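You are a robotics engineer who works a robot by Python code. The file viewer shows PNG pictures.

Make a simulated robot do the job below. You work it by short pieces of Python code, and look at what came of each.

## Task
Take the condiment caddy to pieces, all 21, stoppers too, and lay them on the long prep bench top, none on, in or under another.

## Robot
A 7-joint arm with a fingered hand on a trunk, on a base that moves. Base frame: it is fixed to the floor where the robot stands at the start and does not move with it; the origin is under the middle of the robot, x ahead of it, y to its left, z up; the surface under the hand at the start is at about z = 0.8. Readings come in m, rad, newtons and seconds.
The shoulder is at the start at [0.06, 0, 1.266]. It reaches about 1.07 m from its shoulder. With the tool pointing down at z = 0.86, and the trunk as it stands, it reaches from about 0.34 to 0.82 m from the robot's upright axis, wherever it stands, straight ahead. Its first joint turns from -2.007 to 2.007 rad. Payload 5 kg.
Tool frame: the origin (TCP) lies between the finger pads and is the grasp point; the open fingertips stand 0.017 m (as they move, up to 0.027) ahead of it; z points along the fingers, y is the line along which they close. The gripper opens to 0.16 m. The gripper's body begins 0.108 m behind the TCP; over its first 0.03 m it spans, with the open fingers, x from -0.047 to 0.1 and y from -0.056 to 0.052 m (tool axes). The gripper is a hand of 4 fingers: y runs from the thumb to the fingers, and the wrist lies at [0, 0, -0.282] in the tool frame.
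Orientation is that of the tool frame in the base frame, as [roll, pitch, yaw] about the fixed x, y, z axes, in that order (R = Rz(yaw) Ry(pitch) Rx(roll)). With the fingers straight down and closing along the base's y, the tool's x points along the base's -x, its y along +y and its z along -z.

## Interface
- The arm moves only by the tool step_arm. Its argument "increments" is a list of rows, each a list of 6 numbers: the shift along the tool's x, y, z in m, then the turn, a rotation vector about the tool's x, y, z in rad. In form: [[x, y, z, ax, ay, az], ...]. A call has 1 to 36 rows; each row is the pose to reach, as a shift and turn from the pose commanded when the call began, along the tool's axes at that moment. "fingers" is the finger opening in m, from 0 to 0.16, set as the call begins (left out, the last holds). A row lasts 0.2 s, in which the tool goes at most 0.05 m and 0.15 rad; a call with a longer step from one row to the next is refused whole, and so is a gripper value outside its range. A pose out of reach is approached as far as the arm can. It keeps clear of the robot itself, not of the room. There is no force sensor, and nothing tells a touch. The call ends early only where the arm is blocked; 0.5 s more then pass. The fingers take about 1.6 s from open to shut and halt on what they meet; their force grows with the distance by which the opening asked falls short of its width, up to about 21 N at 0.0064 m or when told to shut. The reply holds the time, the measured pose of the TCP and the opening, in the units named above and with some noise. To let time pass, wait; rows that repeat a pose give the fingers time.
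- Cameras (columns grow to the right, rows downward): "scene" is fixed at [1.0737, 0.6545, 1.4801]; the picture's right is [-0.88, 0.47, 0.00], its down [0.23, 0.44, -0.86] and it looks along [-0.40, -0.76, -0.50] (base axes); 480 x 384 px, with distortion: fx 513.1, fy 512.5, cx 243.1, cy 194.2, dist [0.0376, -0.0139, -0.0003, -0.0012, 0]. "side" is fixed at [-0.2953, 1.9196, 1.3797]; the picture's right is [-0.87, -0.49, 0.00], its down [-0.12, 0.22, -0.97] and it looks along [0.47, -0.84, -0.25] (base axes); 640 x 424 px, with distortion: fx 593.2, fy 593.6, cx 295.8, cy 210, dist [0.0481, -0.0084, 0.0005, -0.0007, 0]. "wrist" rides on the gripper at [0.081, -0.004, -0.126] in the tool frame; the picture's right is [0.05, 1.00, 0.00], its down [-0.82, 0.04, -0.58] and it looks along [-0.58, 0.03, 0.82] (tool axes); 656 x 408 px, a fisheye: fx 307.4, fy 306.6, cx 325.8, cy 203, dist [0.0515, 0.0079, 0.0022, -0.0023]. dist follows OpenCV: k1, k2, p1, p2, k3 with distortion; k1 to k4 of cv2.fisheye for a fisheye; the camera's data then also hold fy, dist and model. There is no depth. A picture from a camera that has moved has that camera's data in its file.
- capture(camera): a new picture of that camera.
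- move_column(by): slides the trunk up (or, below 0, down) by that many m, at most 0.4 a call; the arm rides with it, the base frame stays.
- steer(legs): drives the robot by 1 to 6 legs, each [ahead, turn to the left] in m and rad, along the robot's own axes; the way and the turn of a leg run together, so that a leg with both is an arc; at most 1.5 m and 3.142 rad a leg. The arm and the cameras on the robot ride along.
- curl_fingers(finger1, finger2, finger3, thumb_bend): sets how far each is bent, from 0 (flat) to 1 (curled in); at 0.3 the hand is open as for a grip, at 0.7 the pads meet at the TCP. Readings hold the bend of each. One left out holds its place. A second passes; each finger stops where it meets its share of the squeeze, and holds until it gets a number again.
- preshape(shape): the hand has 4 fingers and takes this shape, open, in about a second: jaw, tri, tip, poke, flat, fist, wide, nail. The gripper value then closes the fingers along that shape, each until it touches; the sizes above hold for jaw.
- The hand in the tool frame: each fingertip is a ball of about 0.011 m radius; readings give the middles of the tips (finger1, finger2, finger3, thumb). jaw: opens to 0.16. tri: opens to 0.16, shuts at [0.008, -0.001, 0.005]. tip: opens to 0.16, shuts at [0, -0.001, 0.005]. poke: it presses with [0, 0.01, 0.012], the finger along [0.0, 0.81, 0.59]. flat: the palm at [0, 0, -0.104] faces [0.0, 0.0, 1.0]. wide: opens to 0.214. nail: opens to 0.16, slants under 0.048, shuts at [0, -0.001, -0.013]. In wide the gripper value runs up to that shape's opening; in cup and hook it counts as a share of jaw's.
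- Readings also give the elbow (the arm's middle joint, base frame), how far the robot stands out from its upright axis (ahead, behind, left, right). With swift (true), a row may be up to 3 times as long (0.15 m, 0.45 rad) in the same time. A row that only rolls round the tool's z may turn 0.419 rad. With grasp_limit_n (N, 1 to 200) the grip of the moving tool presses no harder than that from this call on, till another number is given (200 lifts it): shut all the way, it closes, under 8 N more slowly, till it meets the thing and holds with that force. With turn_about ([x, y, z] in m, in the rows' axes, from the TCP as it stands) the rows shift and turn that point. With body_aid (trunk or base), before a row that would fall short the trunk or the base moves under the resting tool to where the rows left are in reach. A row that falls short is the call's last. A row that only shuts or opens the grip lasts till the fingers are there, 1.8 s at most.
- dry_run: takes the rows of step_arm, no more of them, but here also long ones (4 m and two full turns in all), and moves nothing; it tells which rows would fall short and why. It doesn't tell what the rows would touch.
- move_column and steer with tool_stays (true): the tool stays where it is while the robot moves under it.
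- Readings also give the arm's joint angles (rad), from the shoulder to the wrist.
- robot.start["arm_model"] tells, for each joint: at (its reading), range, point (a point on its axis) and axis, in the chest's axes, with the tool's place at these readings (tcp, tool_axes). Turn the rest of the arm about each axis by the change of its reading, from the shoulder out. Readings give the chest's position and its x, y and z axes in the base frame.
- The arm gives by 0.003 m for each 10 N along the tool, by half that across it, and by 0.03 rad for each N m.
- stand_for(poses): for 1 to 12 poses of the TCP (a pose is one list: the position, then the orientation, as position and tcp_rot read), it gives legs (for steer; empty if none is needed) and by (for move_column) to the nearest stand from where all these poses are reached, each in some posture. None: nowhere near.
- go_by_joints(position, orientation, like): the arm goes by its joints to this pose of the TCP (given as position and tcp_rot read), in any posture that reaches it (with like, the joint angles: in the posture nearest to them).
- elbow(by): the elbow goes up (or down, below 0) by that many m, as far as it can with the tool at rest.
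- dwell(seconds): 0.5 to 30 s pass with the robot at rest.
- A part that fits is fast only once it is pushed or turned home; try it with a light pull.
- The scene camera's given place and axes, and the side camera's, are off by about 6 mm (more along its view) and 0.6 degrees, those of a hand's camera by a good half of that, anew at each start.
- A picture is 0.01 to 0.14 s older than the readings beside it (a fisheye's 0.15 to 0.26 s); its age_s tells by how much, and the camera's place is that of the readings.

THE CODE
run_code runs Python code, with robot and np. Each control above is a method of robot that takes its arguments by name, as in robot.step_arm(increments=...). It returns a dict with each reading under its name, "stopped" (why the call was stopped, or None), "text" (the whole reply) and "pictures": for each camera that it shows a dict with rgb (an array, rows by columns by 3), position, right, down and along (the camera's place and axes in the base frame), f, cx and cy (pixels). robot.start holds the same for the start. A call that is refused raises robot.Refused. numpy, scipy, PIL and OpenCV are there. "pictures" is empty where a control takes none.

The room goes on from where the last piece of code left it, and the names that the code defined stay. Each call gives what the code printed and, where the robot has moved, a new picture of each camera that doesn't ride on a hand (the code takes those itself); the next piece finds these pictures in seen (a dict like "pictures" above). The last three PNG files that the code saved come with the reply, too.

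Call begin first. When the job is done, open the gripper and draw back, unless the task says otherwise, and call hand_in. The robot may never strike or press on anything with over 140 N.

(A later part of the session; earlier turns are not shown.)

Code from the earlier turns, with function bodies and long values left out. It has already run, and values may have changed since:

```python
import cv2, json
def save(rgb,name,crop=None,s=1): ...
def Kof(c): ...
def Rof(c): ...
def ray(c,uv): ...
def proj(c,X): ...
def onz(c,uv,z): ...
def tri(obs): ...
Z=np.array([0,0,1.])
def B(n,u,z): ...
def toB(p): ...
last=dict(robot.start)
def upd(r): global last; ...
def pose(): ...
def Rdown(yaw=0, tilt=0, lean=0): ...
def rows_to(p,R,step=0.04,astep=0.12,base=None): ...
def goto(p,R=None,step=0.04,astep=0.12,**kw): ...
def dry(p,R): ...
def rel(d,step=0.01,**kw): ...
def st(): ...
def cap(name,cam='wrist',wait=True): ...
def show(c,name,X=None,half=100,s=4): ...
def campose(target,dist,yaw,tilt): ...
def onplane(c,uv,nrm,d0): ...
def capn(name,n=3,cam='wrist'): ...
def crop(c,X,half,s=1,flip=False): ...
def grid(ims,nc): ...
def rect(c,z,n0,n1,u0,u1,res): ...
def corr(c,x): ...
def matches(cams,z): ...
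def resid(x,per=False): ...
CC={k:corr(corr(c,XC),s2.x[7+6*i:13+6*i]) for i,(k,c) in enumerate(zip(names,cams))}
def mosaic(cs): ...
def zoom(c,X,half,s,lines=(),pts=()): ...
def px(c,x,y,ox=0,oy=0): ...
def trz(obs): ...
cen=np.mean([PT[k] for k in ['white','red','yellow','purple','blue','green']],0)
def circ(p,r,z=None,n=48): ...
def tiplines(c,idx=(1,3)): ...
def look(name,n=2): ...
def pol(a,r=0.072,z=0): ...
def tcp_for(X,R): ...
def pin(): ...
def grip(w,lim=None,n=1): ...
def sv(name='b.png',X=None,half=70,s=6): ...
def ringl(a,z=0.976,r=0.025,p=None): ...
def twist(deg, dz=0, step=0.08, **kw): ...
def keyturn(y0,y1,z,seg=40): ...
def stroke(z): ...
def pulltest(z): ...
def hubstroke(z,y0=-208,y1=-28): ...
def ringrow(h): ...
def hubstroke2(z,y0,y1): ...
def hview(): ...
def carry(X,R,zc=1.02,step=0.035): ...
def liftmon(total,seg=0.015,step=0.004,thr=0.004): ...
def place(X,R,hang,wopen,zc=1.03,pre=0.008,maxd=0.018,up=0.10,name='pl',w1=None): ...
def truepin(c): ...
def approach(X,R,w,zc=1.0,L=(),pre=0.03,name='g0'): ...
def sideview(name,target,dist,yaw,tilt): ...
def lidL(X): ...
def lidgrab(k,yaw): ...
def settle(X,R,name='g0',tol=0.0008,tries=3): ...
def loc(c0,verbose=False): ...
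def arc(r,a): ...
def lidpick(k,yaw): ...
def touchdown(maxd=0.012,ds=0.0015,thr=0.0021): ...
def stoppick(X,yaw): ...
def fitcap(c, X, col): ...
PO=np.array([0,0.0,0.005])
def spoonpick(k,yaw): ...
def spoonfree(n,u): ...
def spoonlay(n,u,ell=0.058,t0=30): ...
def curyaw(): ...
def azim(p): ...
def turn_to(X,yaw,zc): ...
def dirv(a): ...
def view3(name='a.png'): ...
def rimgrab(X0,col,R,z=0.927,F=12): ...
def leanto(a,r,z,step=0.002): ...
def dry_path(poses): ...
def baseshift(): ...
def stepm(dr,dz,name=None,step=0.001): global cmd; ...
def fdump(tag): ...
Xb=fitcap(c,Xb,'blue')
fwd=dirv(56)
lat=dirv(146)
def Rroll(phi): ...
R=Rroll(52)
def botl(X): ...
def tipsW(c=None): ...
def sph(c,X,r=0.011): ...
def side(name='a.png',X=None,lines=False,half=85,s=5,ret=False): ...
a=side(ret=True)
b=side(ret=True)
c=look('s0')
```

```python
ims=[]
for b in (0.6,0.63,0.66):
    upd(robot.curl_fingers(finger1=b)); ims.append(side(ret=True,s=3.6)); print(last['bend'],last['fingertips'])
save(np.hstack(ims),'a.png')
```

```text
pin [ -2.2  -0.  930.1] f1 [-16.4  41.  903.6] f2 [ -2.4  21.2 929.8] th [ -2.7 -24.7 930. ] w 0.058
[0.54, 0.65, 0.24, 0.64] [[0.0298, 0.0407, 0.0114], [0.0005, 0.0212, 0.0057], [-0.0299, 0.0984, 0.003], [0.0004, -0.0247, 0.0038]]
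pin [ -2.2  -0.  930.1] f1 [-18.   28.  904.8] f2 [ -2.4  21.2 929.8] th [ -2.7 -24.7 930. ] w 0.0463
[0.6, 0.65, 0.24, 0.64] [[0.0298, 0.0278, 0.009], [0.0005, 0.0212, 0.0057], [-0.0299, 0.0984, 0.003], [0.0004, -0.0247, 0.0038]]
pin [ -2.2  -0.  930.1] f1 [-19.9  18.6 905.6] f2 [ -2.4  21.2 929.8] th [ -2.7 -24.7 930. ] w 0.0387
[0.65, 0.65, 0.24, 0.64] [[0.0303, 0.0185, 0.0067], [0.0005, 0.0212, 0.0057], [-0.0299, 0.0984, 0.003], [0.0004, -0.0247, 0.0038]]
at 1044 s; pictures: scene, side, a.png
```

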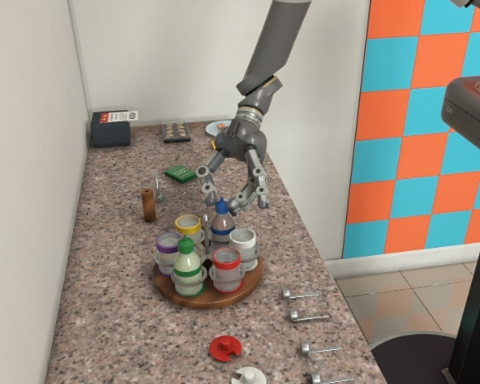

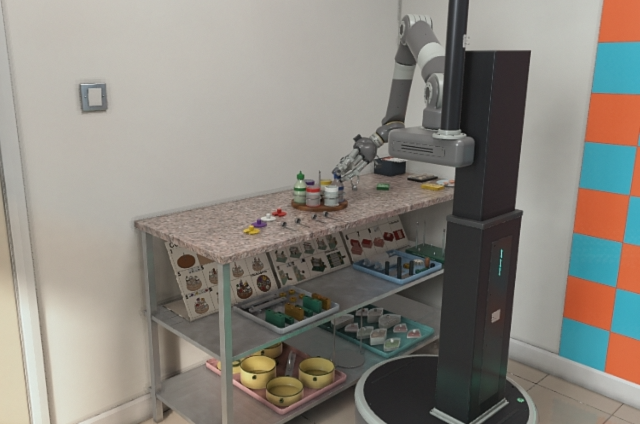

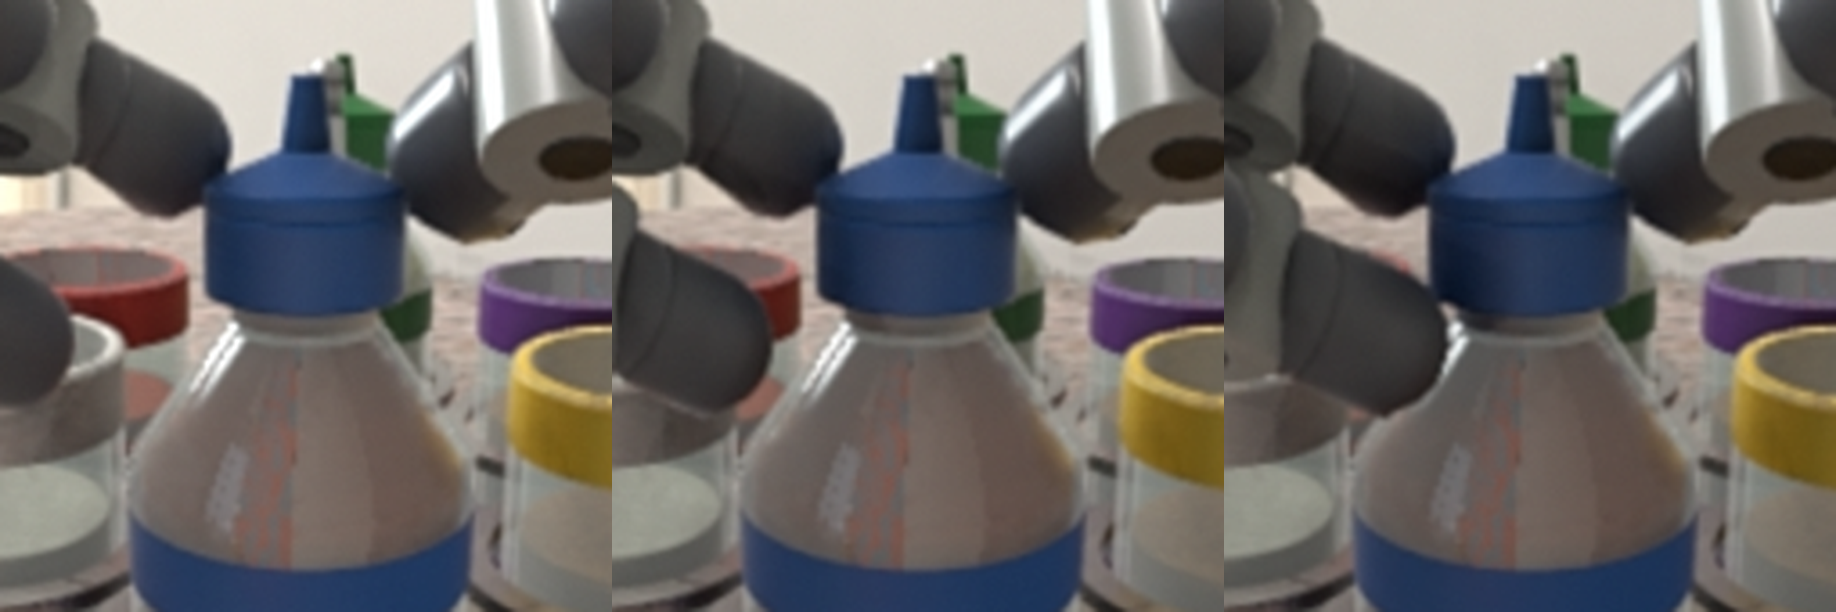

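```python
def roll(deg,d=np.zeros(3),step=0.02):
    a=np.deg2rad(deg); n=max(1,int(np.ceil(abs(a)/step))); Rr=pose()[1]; ax=Rr.T@(-lat); dd=Rr.T@d
    rows=[list(map(float,np.r_[dd,ax*a]*(i+1)/n)) for i in range(n)]
    return upd(robot.step_arm(increments=rows,turn_about=list(map(float,PO))))
ims=[]
roll(5,Z*0.002); ims.append(side(ret=True,s=3.6)); print(last['bend'],last['fingertips'],last['shape'])
for b in (0.68,0.70):
    upd(robot.curl_fingers(finger1=b)); ims.append(side(ret=True,s=3.6)); print(last['bend'],last['fingertips'])
save(np.hstack(ims),'a.png')
```

```text
pin [ -1.    1.3 933.8] f1 [-17.9  20.6 907.6] f2 [ -1.6  20.4 934. ] th [ -1.1 -22.1 933.8] w 0.0368
[0.66, 0.66, 0.24, 0.64] [[0.0311, 0.0193, 0.0058], [0.0, 0.0191, 0.005], [-0.0299, 0.0984, 0.003], [0.0, -0.0234, 0.0042]] fingers
pin [ -1.9   1.1 935.7] f1 [-18.   17.6 909.4] f2 [ -2.   19.9 935.7] th [ -1.7 -22.7 935.9] w 0.0357
[0.67, 0.67, 0.24, 0.64] [[0.0308, 0.0165, 0.0065], [0.0, 0.0188, 0.0056], [-0.0299, 0.0984, 0.003], [-0.0003, -0.0238, 0.0042]]
pin [ -2.5   0.3 935. ] f1 [-16.7  17.  909.1] f2 [ -2.5  19.1 935. ] th [ -2.3 -23.5 935.2] w 0.0357
[0.66, 0.67, 0.24, 0.64] [[0.0294, 0.0166, 0.0079], [0.0, 0.0188, 0.0056], [-0.0299, 0.0984, 0.003], [-0.0003, -0.0238, 0.0042]]
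at 1049 s; pictures: scene, side, a.png
```

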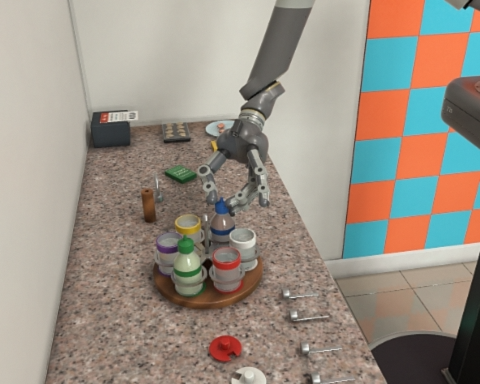

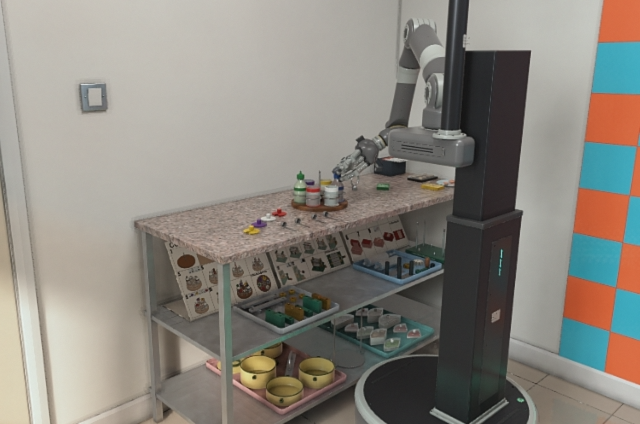

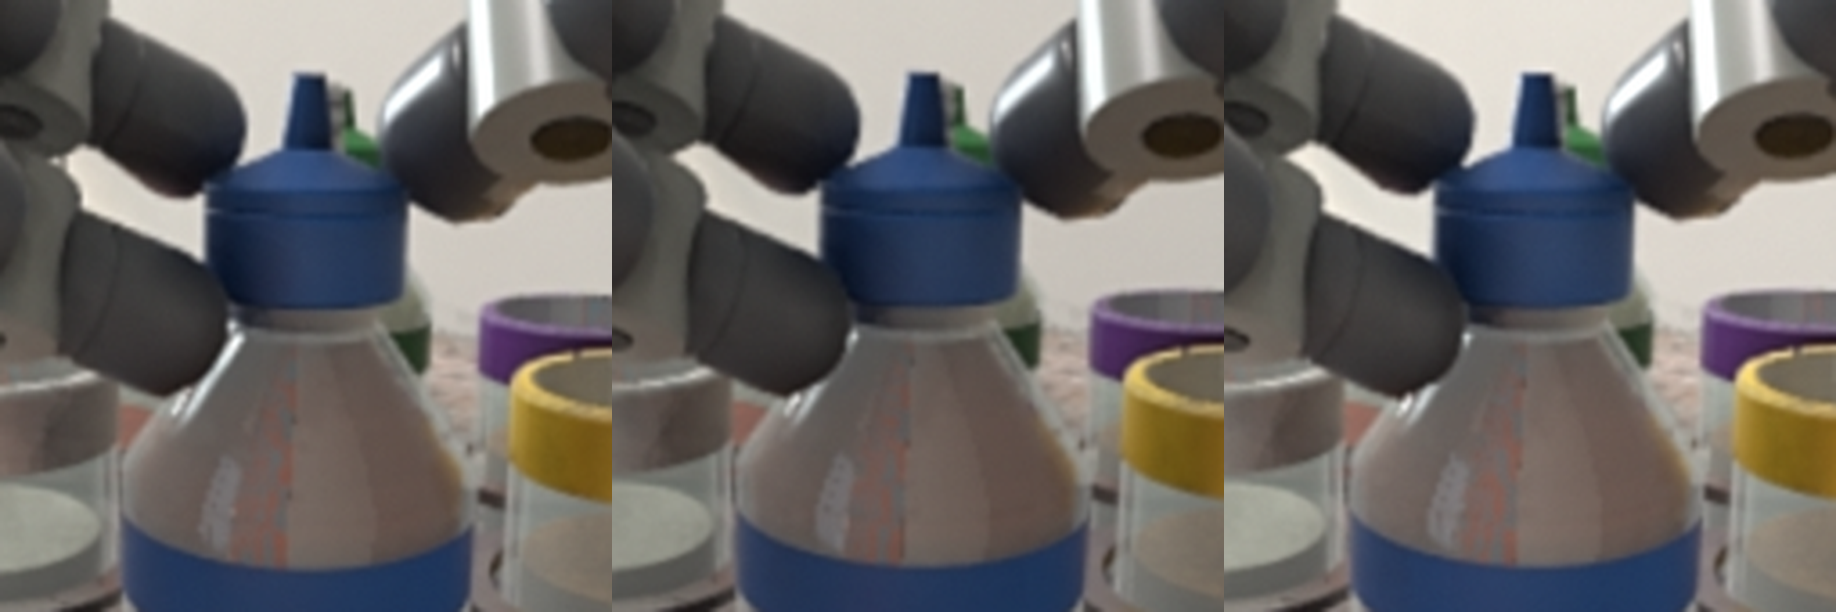

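```python
upd(robot.curl_fingers(finger1=0.55)); rel(-Z*0.002); a=side(ret=True,s=3.6)
grip(0.036,None,3); print(last['shape'],last['bend'],last['fingertips'])
upd(robot.dwell(seconds=0.5)); b=side(ret=True,s=3.6); print(last['shape'],last['bend'],last['fingertips'])
save(np.hstack([a,b]),'a.png')
```

```text
pin [ -0.7   1.5 932.2] f1 [-15.2  40.  905.8] f2 [ -0.7  20.3 932.1] th [ -1.7 -21.3 933.6] w 0.0534
tip [0.01, 0.61, 0.01, 0.61] [[0.0297, 0.1246, -0.0149], [-0.0001, 0.0291, 0.0056], [-0.0303, 0.125, -0.0143], [-0.0008, -0.032, 0.0041]]
pin [ -0.8  -0.1 930.3] f1 [-37.3 123.7 918.6] f2 [ -1.1  29.  930.6] th [ -0.2 -32.1 930.9] w 0.0363
tip [0.01, 0.61, 0.01, 0.61] [[0.0297, 0.1246, -0.0149], [-0.0001, 0.0291, 0.0056], [-0.0303, 0.125, -0.0143], [-0.0008, -0.032, 0.0041]]
at 1054 s; pictures: scene, side, a.png
```

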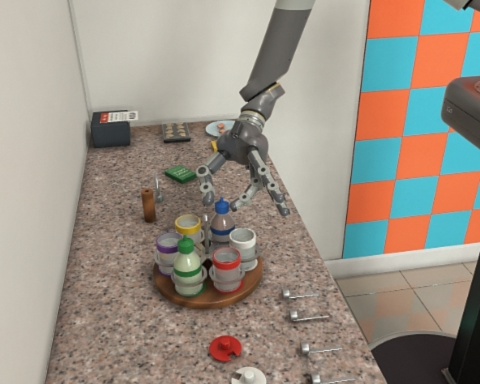

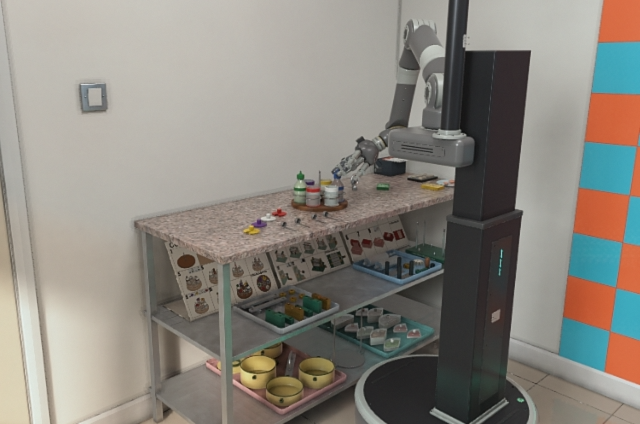

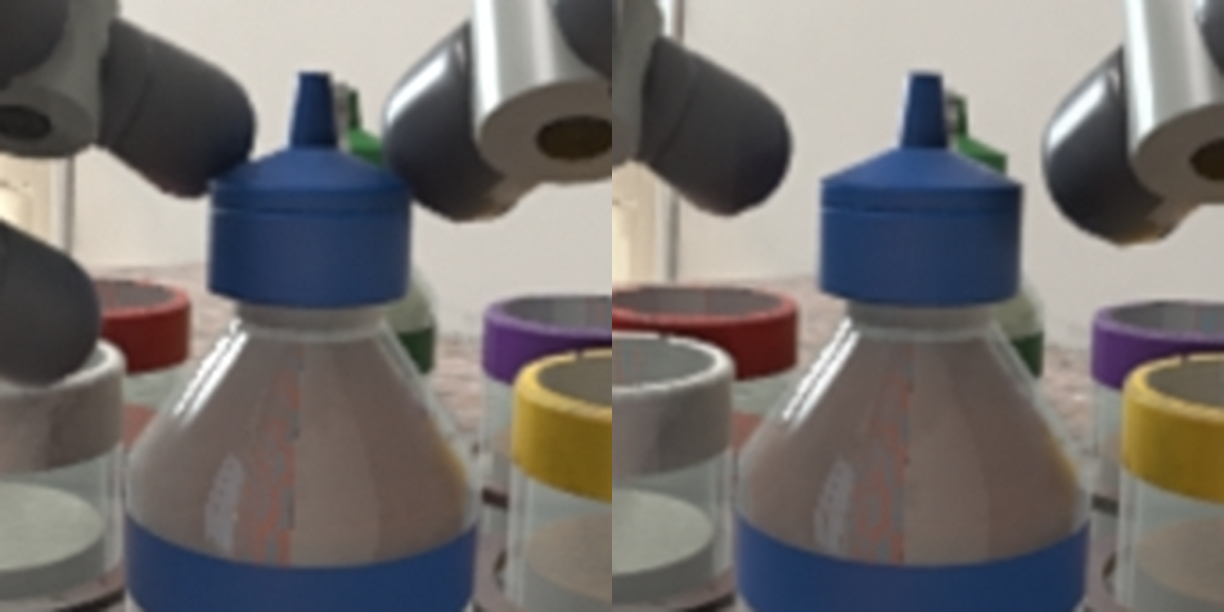

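```python
R=pose()[1]
c=look('s0'); Xb=fitcap(c,Xb,'blue') if False else Xb
prof=[]
for z in (0.931,0.928,0.925,0.922,0.919,0.915,0.910,0.905,0.900):
    rel(Xb*[1,1,0]+Z*z-truepin(c),step=0.004); c=look('s0'); zz=truepin(c)[2]
    grip(0.0,4,8); ws=[]
    for k in range(2): upd(robot.dwell(seconds=0.5)); ws.append(last['gripper_width'])
    T=np.array(last['fingertips']); prof.append((zz,np.mean(ws))); print(round(zz,4),ws,T[1],T[3])
    grip(0.040,None,3); c=look('s0')
rel(Xb*[1,1,0]+Z*0.927-truepin(c),step=0.006); side(lines=True)
```

```text
0.9305 [0.0216, 0.0216] [0.0002 0.0206 0.0069] [ 0.     -0.0238  0.0042]
0.927 [0.0229, 0.0229] [-0.0001  0.0231  0.007 ] [-0.0001 -0.0253  0.0052]
0.9267 [0.0273, 0.0273] [0.     0.0223 0.0059] [ 0.0002 -0.0257  0.0044]
0.9212 [0.0259, 0.0259] [0.0004 0.0233 0.007 ] [-0.0008 -0.0263  0.0029]
0.9185 [0.0244, 0.0244] [0.0004 0.0235 0.0059] [-0.0004 -0.025   0.0036]
0.9166 [0.0242, 0.0242] [0.0009 0.0225 0.0061] [-0.0009 -0.0253  0.0038]
0.9077 [0.0218, 0.0218] [0.0001 0.0217 0.0057] [-0.0002 -0.0241  0.004 ]
0.9052 [0.0222, 0.0222] [0.0001 0.0209 0.0061] [-0.0003 -0.0249  0.0043]
0.9007 [0.0267, 0.0268] [0.0001 0.0238 0.0063] [ 0.0003 -0.0267  0.0042]
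pin [  0.3   0.2 928.3] f1 [-34.3 121.7 914.8] f2 [  1.3  31.2 928. ] th [  2.  -32.6 927.8] w 0.0386
at 1118 s; pictures: scene, side, a.png
```

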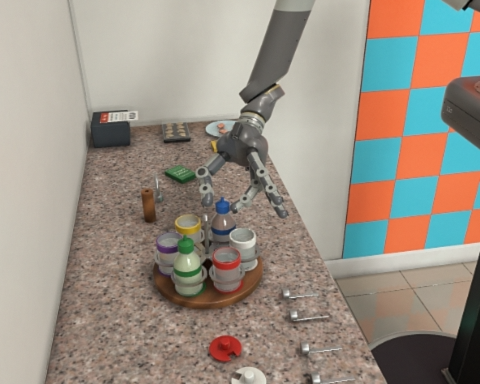

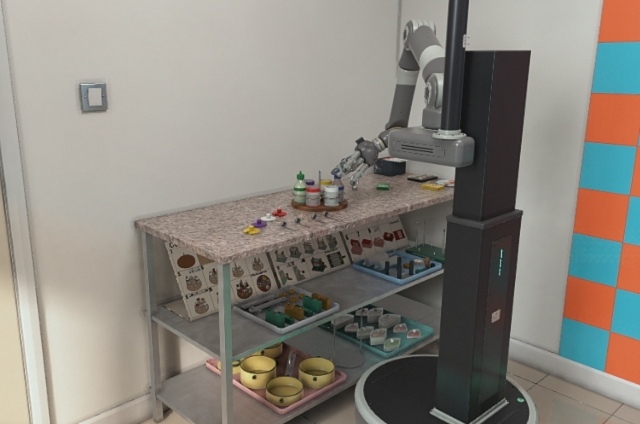

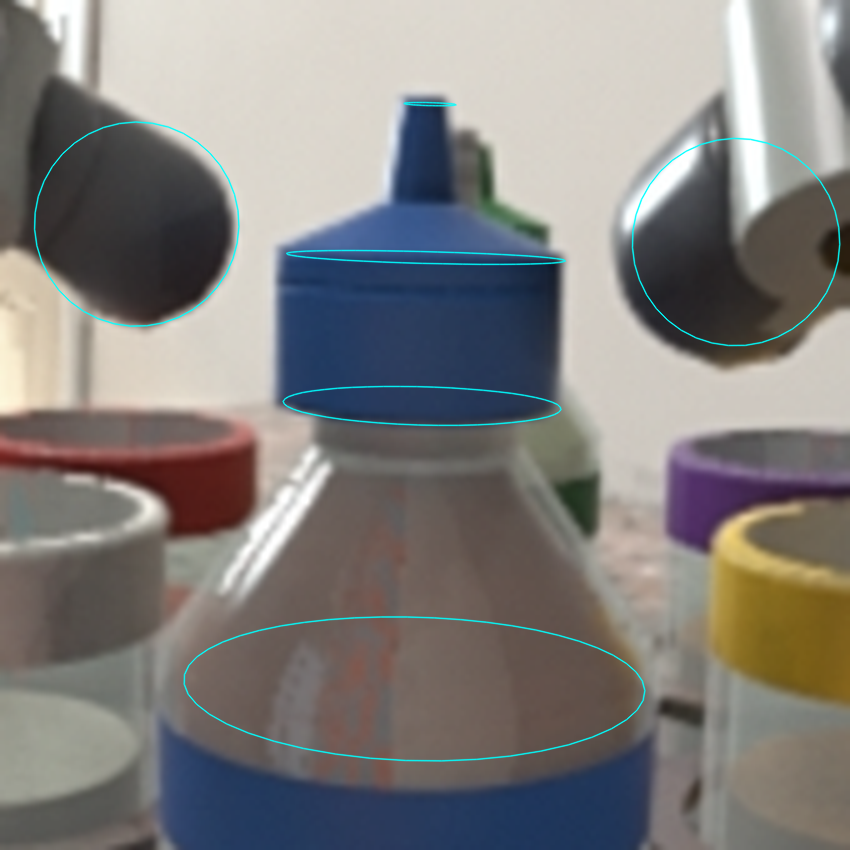

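```python
R=Rroll(47); X=Xb*[1,1,0]+Z*0.9245
goto(tcp_for(X,R),R,step=0.004,astep=0.04); c=settle(X,R,tries=4,tol=0.0009)
grip(0.0,16,5); ims=[side(ret=True,s=3.6)]
rel(Z*0.002); side(ret=True)
for b in (0.5,0.6,0.6,0.6,0.6,0.62):
    upd(robot.curl_fingers(finger1=b)); print(last['bend'],last['fingertips'][0])
ims.append(side(ret=True,s=3.6))
for b in (0.64,0.66):
    upd(robot.curl_fingers(finger1=b)); print(last['bend'],last['fingertips'][0])
ims.append(side(ret=True,s=3.6))
save(np.hstack(ims),'a.png')
```

```text
settled err mm [-0.155  -2.8683  1.8826]
pin [ -2.5  -1.6 926. ] f1 [-27.3  97.6 907.8] f2 [ -2.9  21.8 925.3] th [ -2.7 -25.7 925.8] w 0.0239
pin [ -0.6  -1.  925.9] f1 [-24.3  94.6 907.4] f2 [ -0.9  22.5 925.2] th [ -0.8 -25.1 925.7] w 0.0239
[0.36, 0.64, 0.15, 0.64] [0.03, 0.0775, 0.0094]
[0.47, 0.64, 0.15, 0.64] [0.03, 0.0544, 0.0134]
[0.56, 0.64, 0.15, 0.64] [0.0295, 0.0389, 0.0102]
[0.59, 0.64, 0.15, 0.64] [0.0302, 0.0327, 0.0068]
[0.59, 0.64, 0.15, 0.64] [0.0302, 0.0327, 0.0068]
[0.62, 0.64, 0.15, 0.64] [0.0297, 0.0275, 0.0058]
pin [ -0.5  -0.8 925.7] f1 [-20.8  26.7 904.1] f2 [ -0.8  22.6 925. ] th [ -0.6 -24.9 925.5] w 0.0439
[0.64, 0.64, 0.15, 0.64] [0.0308, 0.0231, 0.0058]
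[0.66, 0.64, 0.15, 0.64] [0.0304, 0.0185, 0.0066]
pin [ -0.4  -0.8 925.7] f1 [-20.5  17.8 902.9] f2 [  0.1  21.4 925.8] th [ -0.6 -24.9 925.4] w 0.0374
at 1135 s; pictures: scene, side, a.png
```

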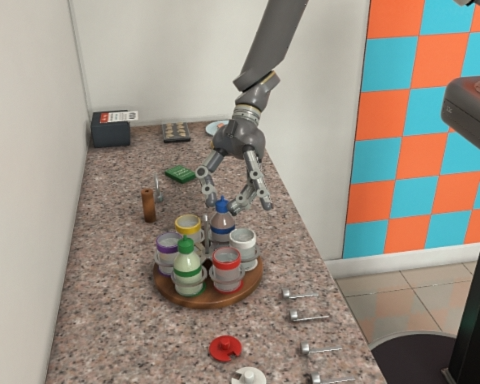

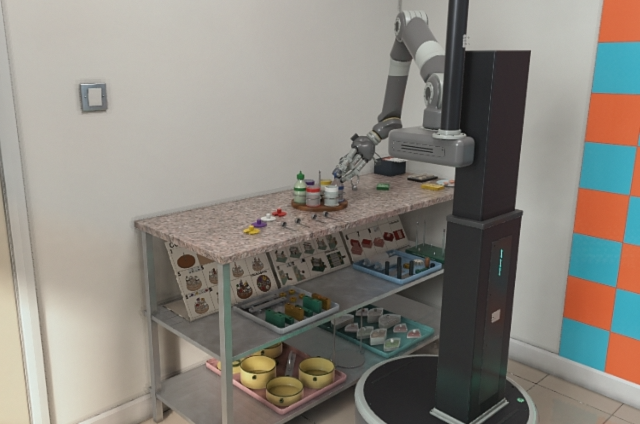

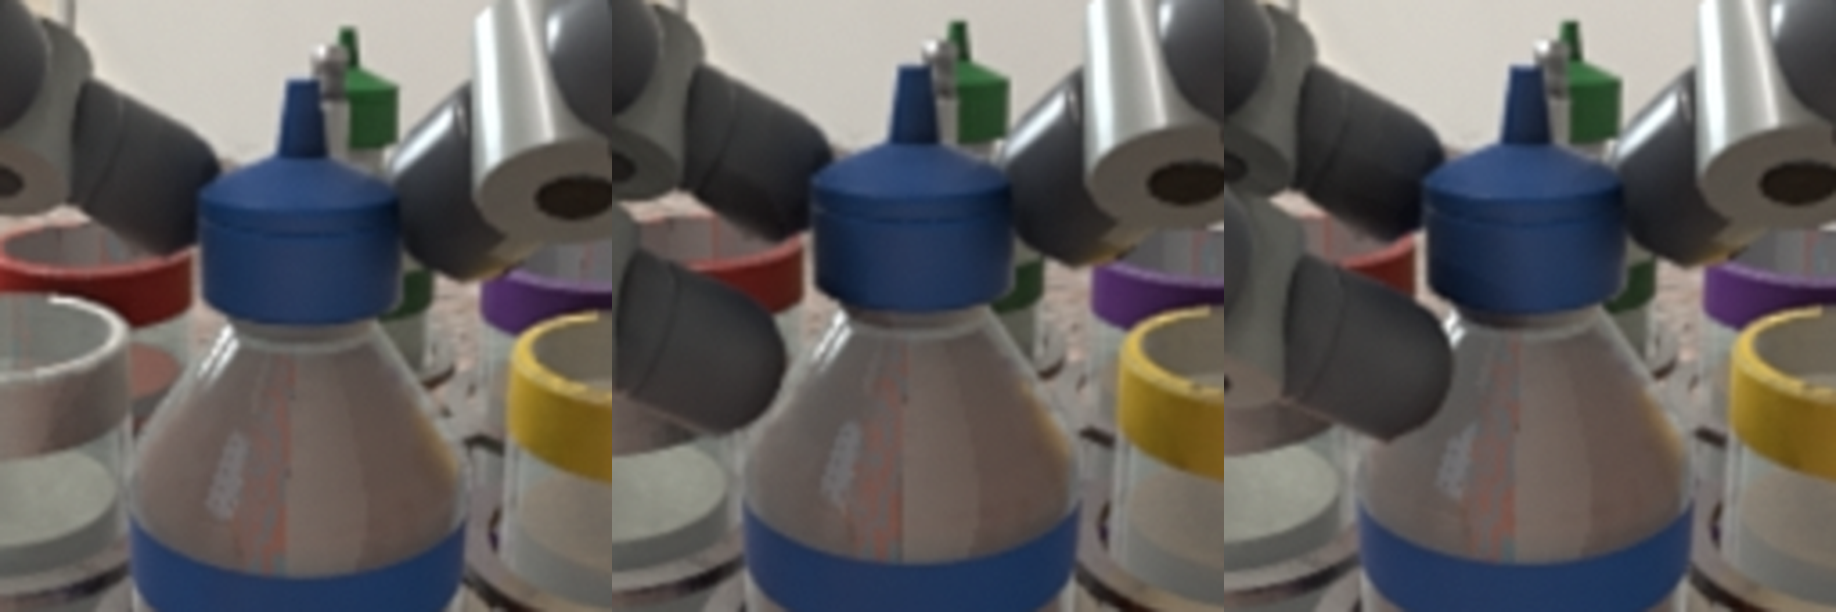

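```python
ims=[]
for b in (0.68,0.70):
    upd(robot.curl_fingers(finger1=b)); print(last['bend'],last['fingertips'])
ims.append(side(ret=True,s=3.6))
rel(Z*0.003); ims.append(side(ret=True,s=3.6)); print(last['fingertips'])
roll(4); ims.append(side(ret=True,s=3.6)); print(last['fingertips'])
save(np.hstack(ims),'a.png'); sv('b.png',X=cen+Z*0.88)
```

```text
[0.66, 0.63, 0.15, 0.64] [[0.0306, 0.0177, 0.0077], [0.0003, 0.0232, 0.0066], [-0.0304, 0.1072, -0.0008], [-0.0001, -0.023, 0.0045]]
[0.66, 0.63, 0.15, 0.64] [[0.0306, 0.0177, 0.0077], [-0.0001, 0.024, 0.0065], [-0.0304, 0.1072, -0.0008], [-0.0001, -0.023, 0.0045]]
pin [ -1.7   0.6 925.6] f1 [-21.2  18.5 902. ] f2 [ -1.2  24.6 925.4] th [ -1.4 -22.4 925.4] w 0.0353
pin [ -3.2  -0.4 932.2] f1 [-22.7  17.5 908.6] f2 [ -2.7  23.6 932. ] th [ -3.5 -21.9 933.3] w 0.0351
[[0.0306, 0.0177, 0.0077], [-0.0001, 0.024, 0.0065], [-0.0304, 0.1072, -0.0008], [-0.0007, -0.0214, 0.0032]]
pin [ -4.8   0.6 931.2] f1 [-22.6  18.7 906.3] f2 [ -3.8  25.4 929.9] th [ -5.9 -21.7 932.4] w 0.0352
[[0.0307, 0.0178, 0.0079], [0.0006, 0.0248, 0.0075], [-0.0304, 0.1072, -0.0008], [-0.0004, -0.0222, 0.0025]]
at 1140 s; pictures: scene, side, a.png, b.png
```

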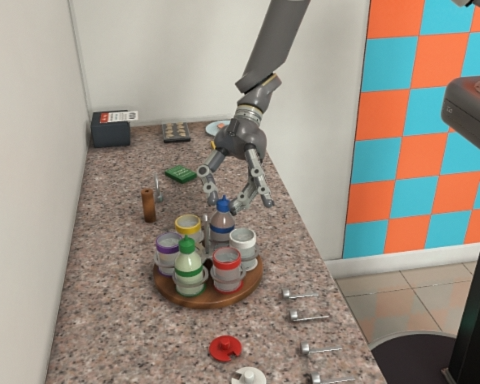

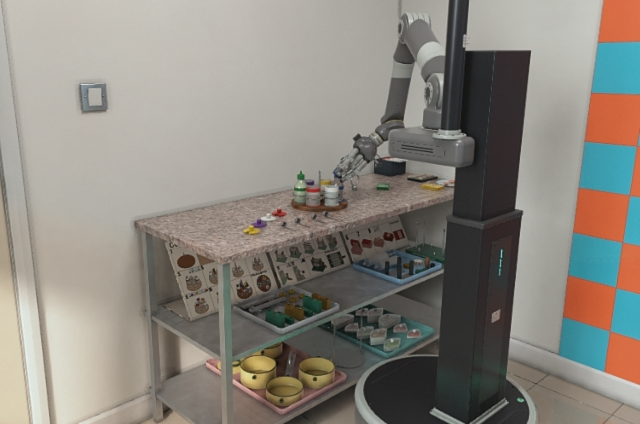

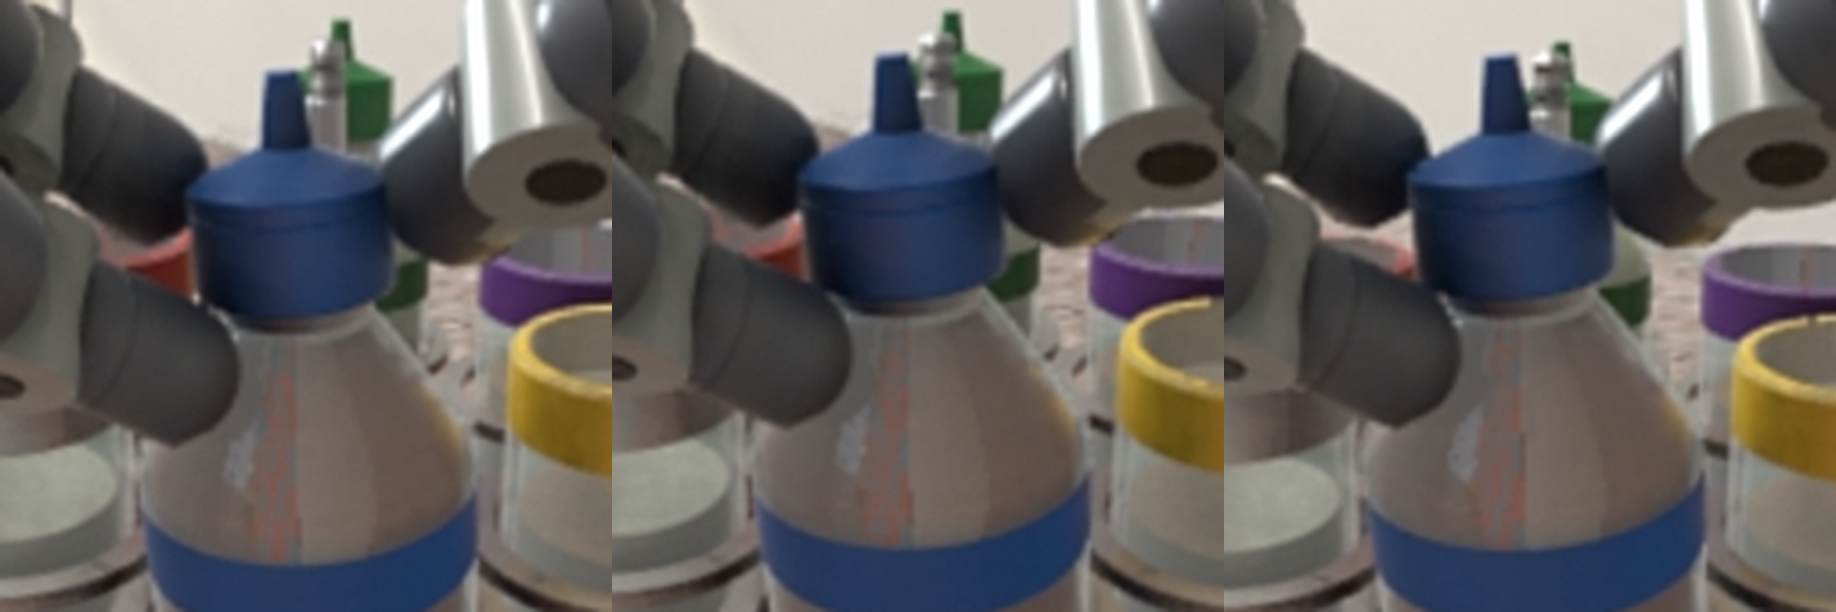

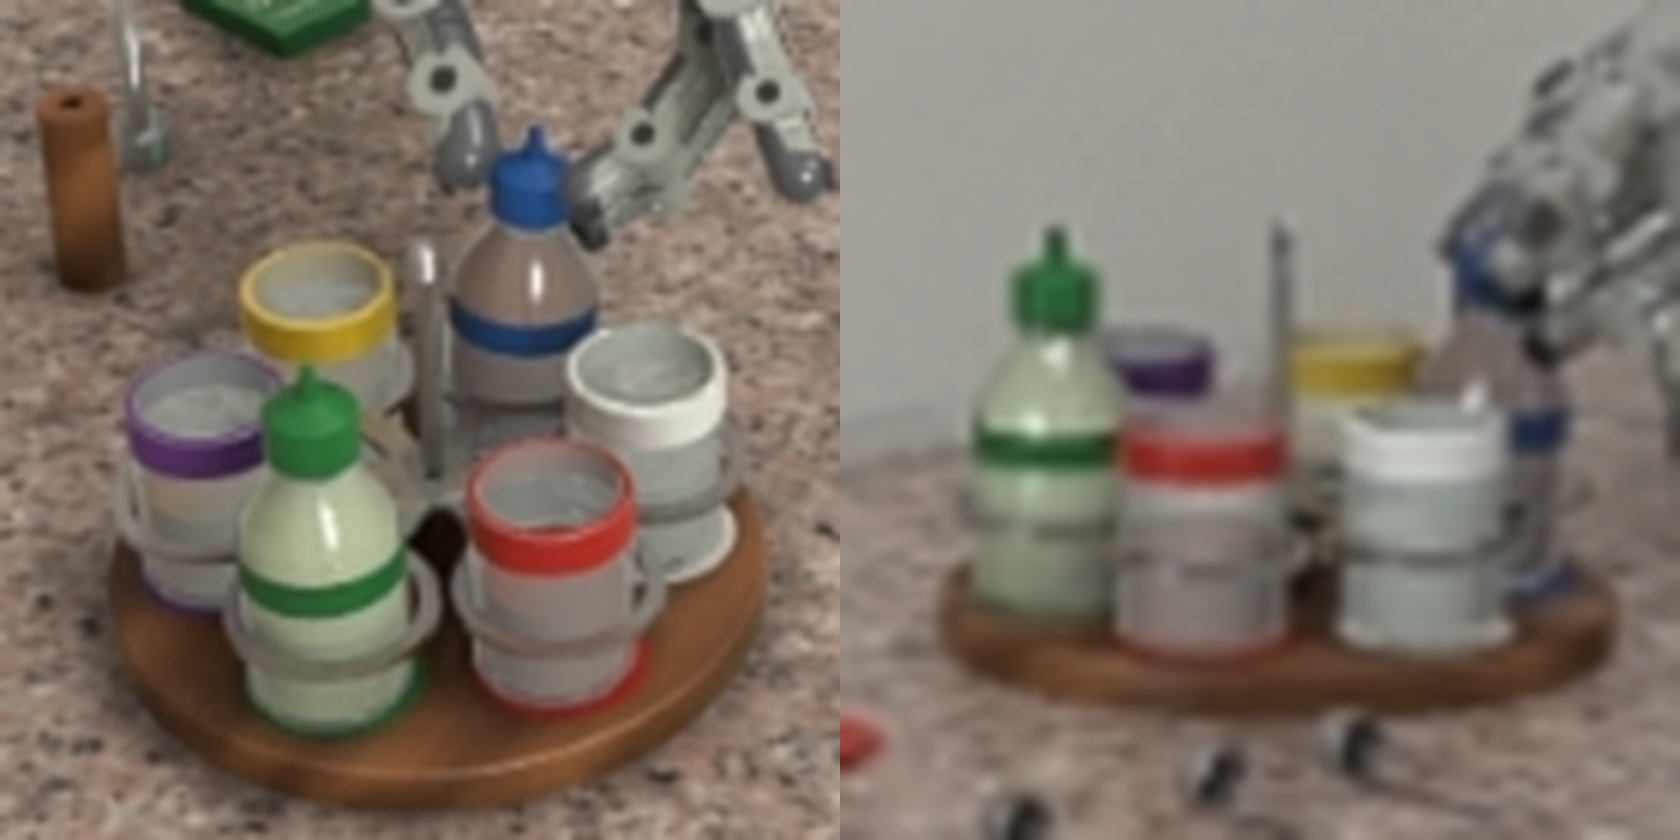

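```python
ims=[]
for k in range(3):
    roll(3,fwd*0.001-Z*0.0005); ims.append(side(ret=True,s=3.6)); print(last['fingertips'])
    T=np.array(last['fingertips'])
    if T[1,1]-T[3,1]<0.0425: print('pinch narrowing'); break
save(np.hstack(ims),'a.png'); sv('b.png',X=cen+Z*0.88); print(baseshift())
```

```text
pin [ -2.5  -1.7 932.3] f1 [-18.3  14.7 907. ] f2 [ -1.1  22.8 930.4] th [ -3.7 -23.9 933.5] w 0.0344
[[0.0298, 0.0161, 0.0077], [0.0009, 0.0244, 0.0081], [-0.0304, 0.1072, -0.0008], [-0.0004, -0.0222, 0.0025]]
pin [ -1.    0.7 930.7] f1 [-15.3  18.8 904.4] f2 [  0.2  25.2 928.9] th [ -2.1 -21.6 931.7] w 0.0349
[[0.0299, 0.0178, 0.0083], [0.0009, 0.0244, 0.0081], [-0.0304, 0.1072, -0.0008], [-0.0004, -0.0222, 0.0025]]
pin [  0.6   0.  931.7] f1 [-12.5  19.3 905.1] f2 [  2.   24.6 930. ] th [ -0.7 -22.2 932.7] w 0.0359
[[0.0297, 0.0189, 0.0081], [0.0009, 0.0244, 0.0081], [-0.0304, 0.1072, -0.0008], [-0.0004, -0.0222, 0.0025]]
[(-0.25, 0.0), (0.0, 0.0), (0.5, 0.0)]
at 1144 s; pictures: scene, side, a.png, b.png
```

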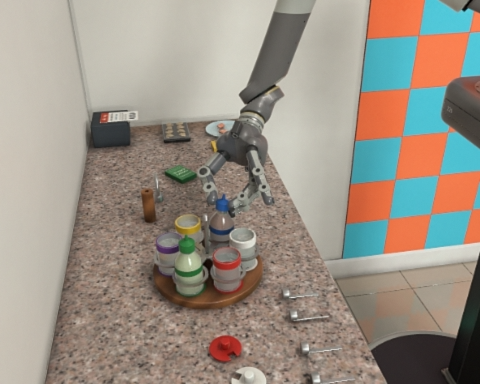

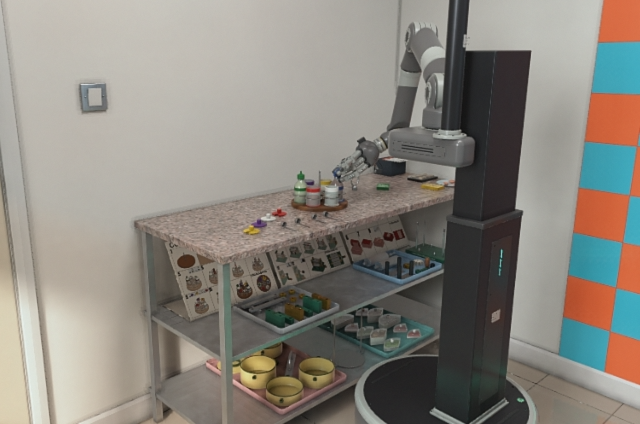

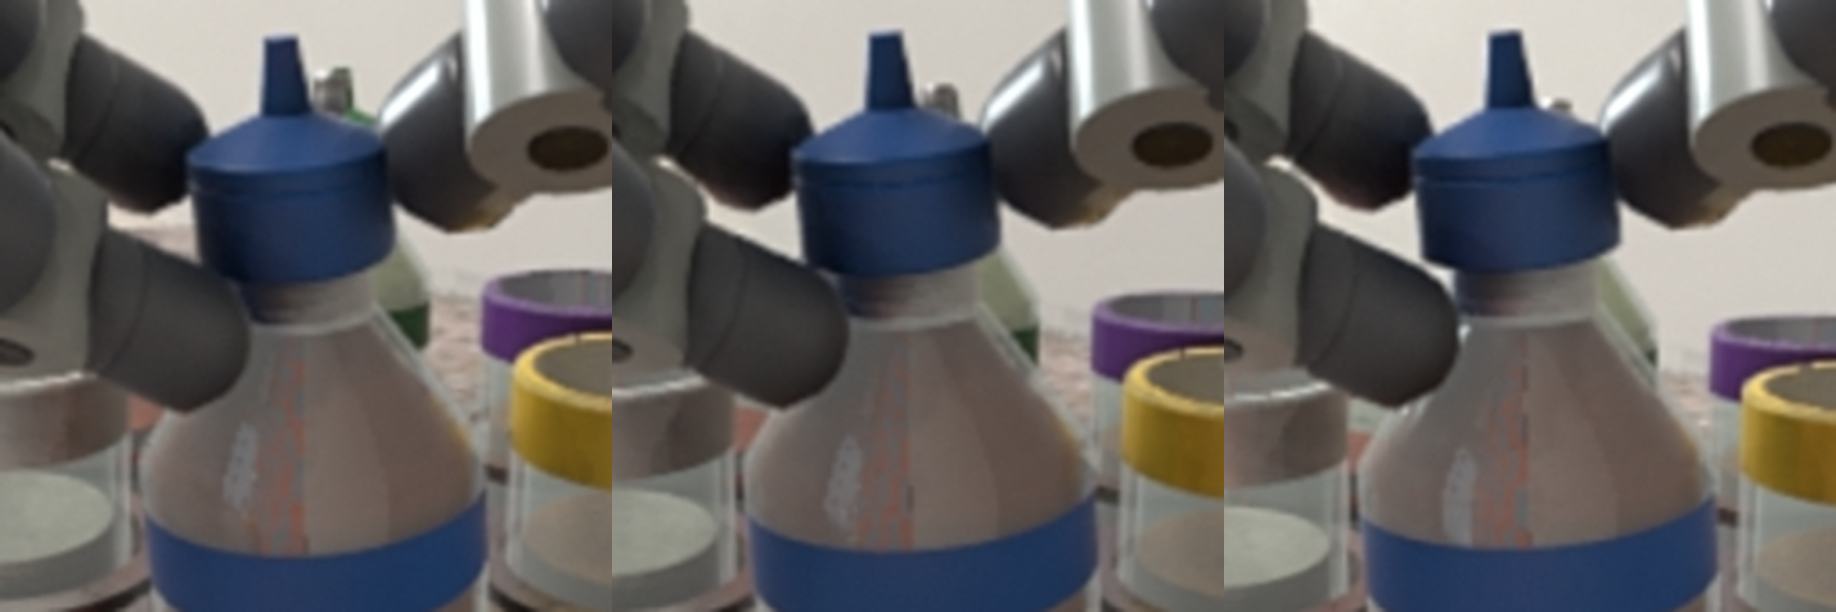

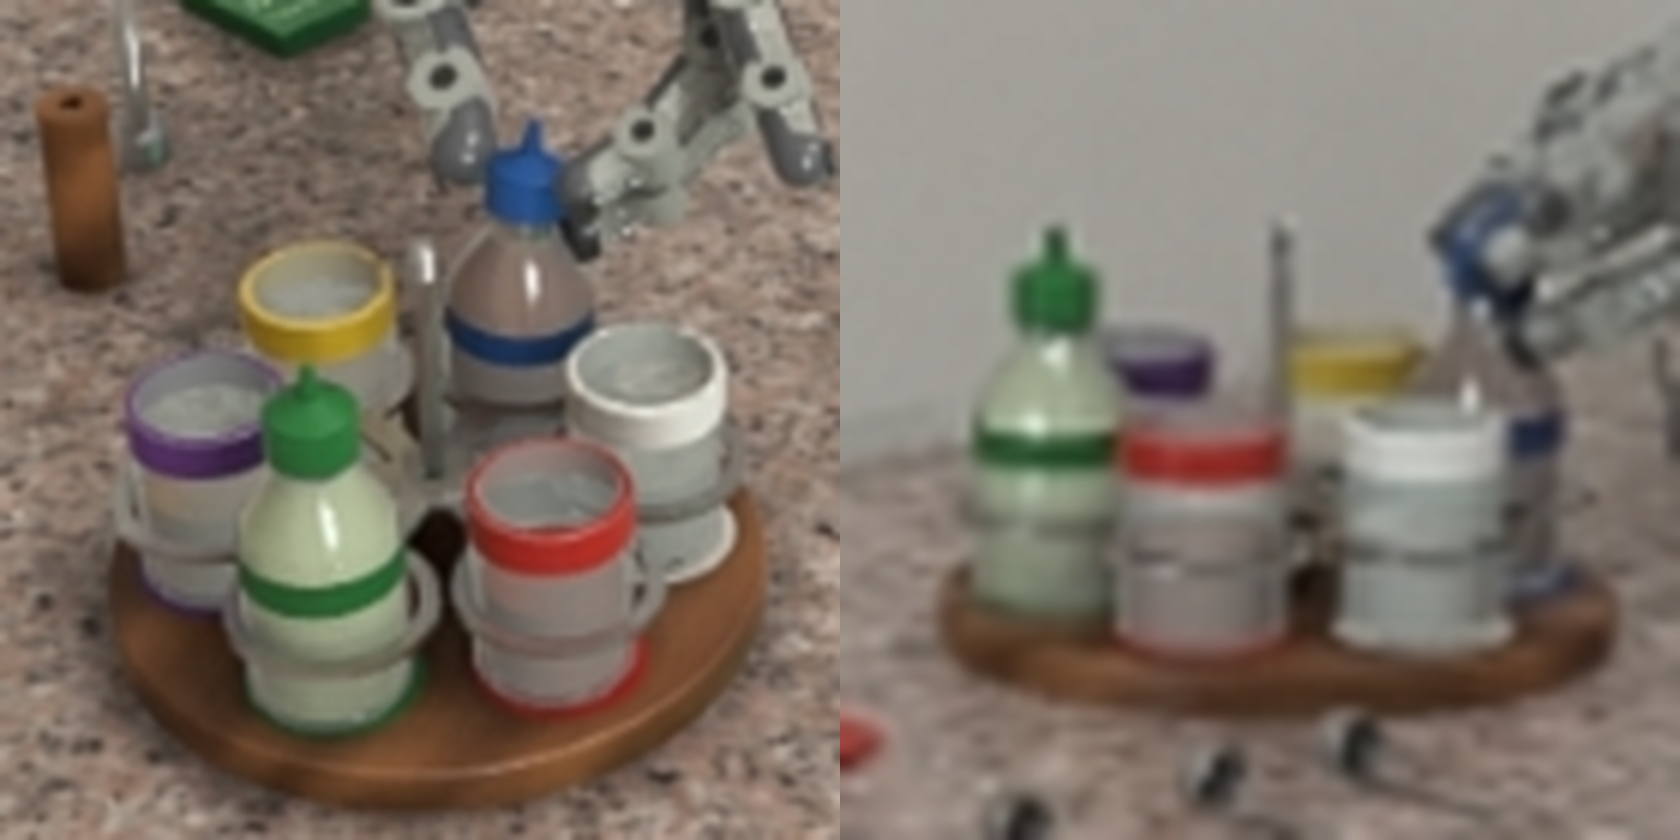

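```python
ims=[]
upd(robot.curl_fingers(finger1=0.6)); ims.append(side(ret=True,s=3.6)); print(last['fingertips'])
rel(Z*0.004,step=0.002); ims.append(side(ret=True,s=3.6)); print(last['fingertips'])
rel(Z*0.004,step=0.002); ims.append(side(ret=True,s=3.6)); print(last['fingertips'])
save(np.hstack(ims),'a.png'); sv('b.png',X=cen+Z*0.88)
```

```text
pin [  1.   -1.6 929.6] f1 [-13.4  27.8 902.1] f2 [  2.3  25.5 928.5] th [ -0.1 -22.2 930.8] w 0.0436
[[0.0309, 0.0295, 0.0075], [0.0002, 0.027, 0.0077], [-0.0304, 0.1072, -0.0008], [-0.0004, -0.0205, 0.0026]]
pin [  1.6  -0.9 932.5] f1 [-12.8  28.7 905.2] f2 [  2.9  26.2 931.6] th [  0.5 -21.5 933.6] w 0.0436
[[0.0309, 0.0295, 0.0075], [0.0002, 0.027, 0.0077], [-0.0304, 0.1072, -0.0008], [-0.0004, -0.0205, 0.0026]]
pin [  1.1  -1.  937.9] f1 [-13.2  28.7 910.5] f2 [  2.4  26.1 936.9] th [ -0.1 -21.6 938.9] w 0.0436
[[0.0309, 0.0295, 0.0075], [0.0002, 0.027, 0.0077], [-0.0304, 0.1072, -0.0008], [-0.0004, -0.0205, 0.0026]]
at 1149 s; pictures: scene, side, a.png, b.png
```

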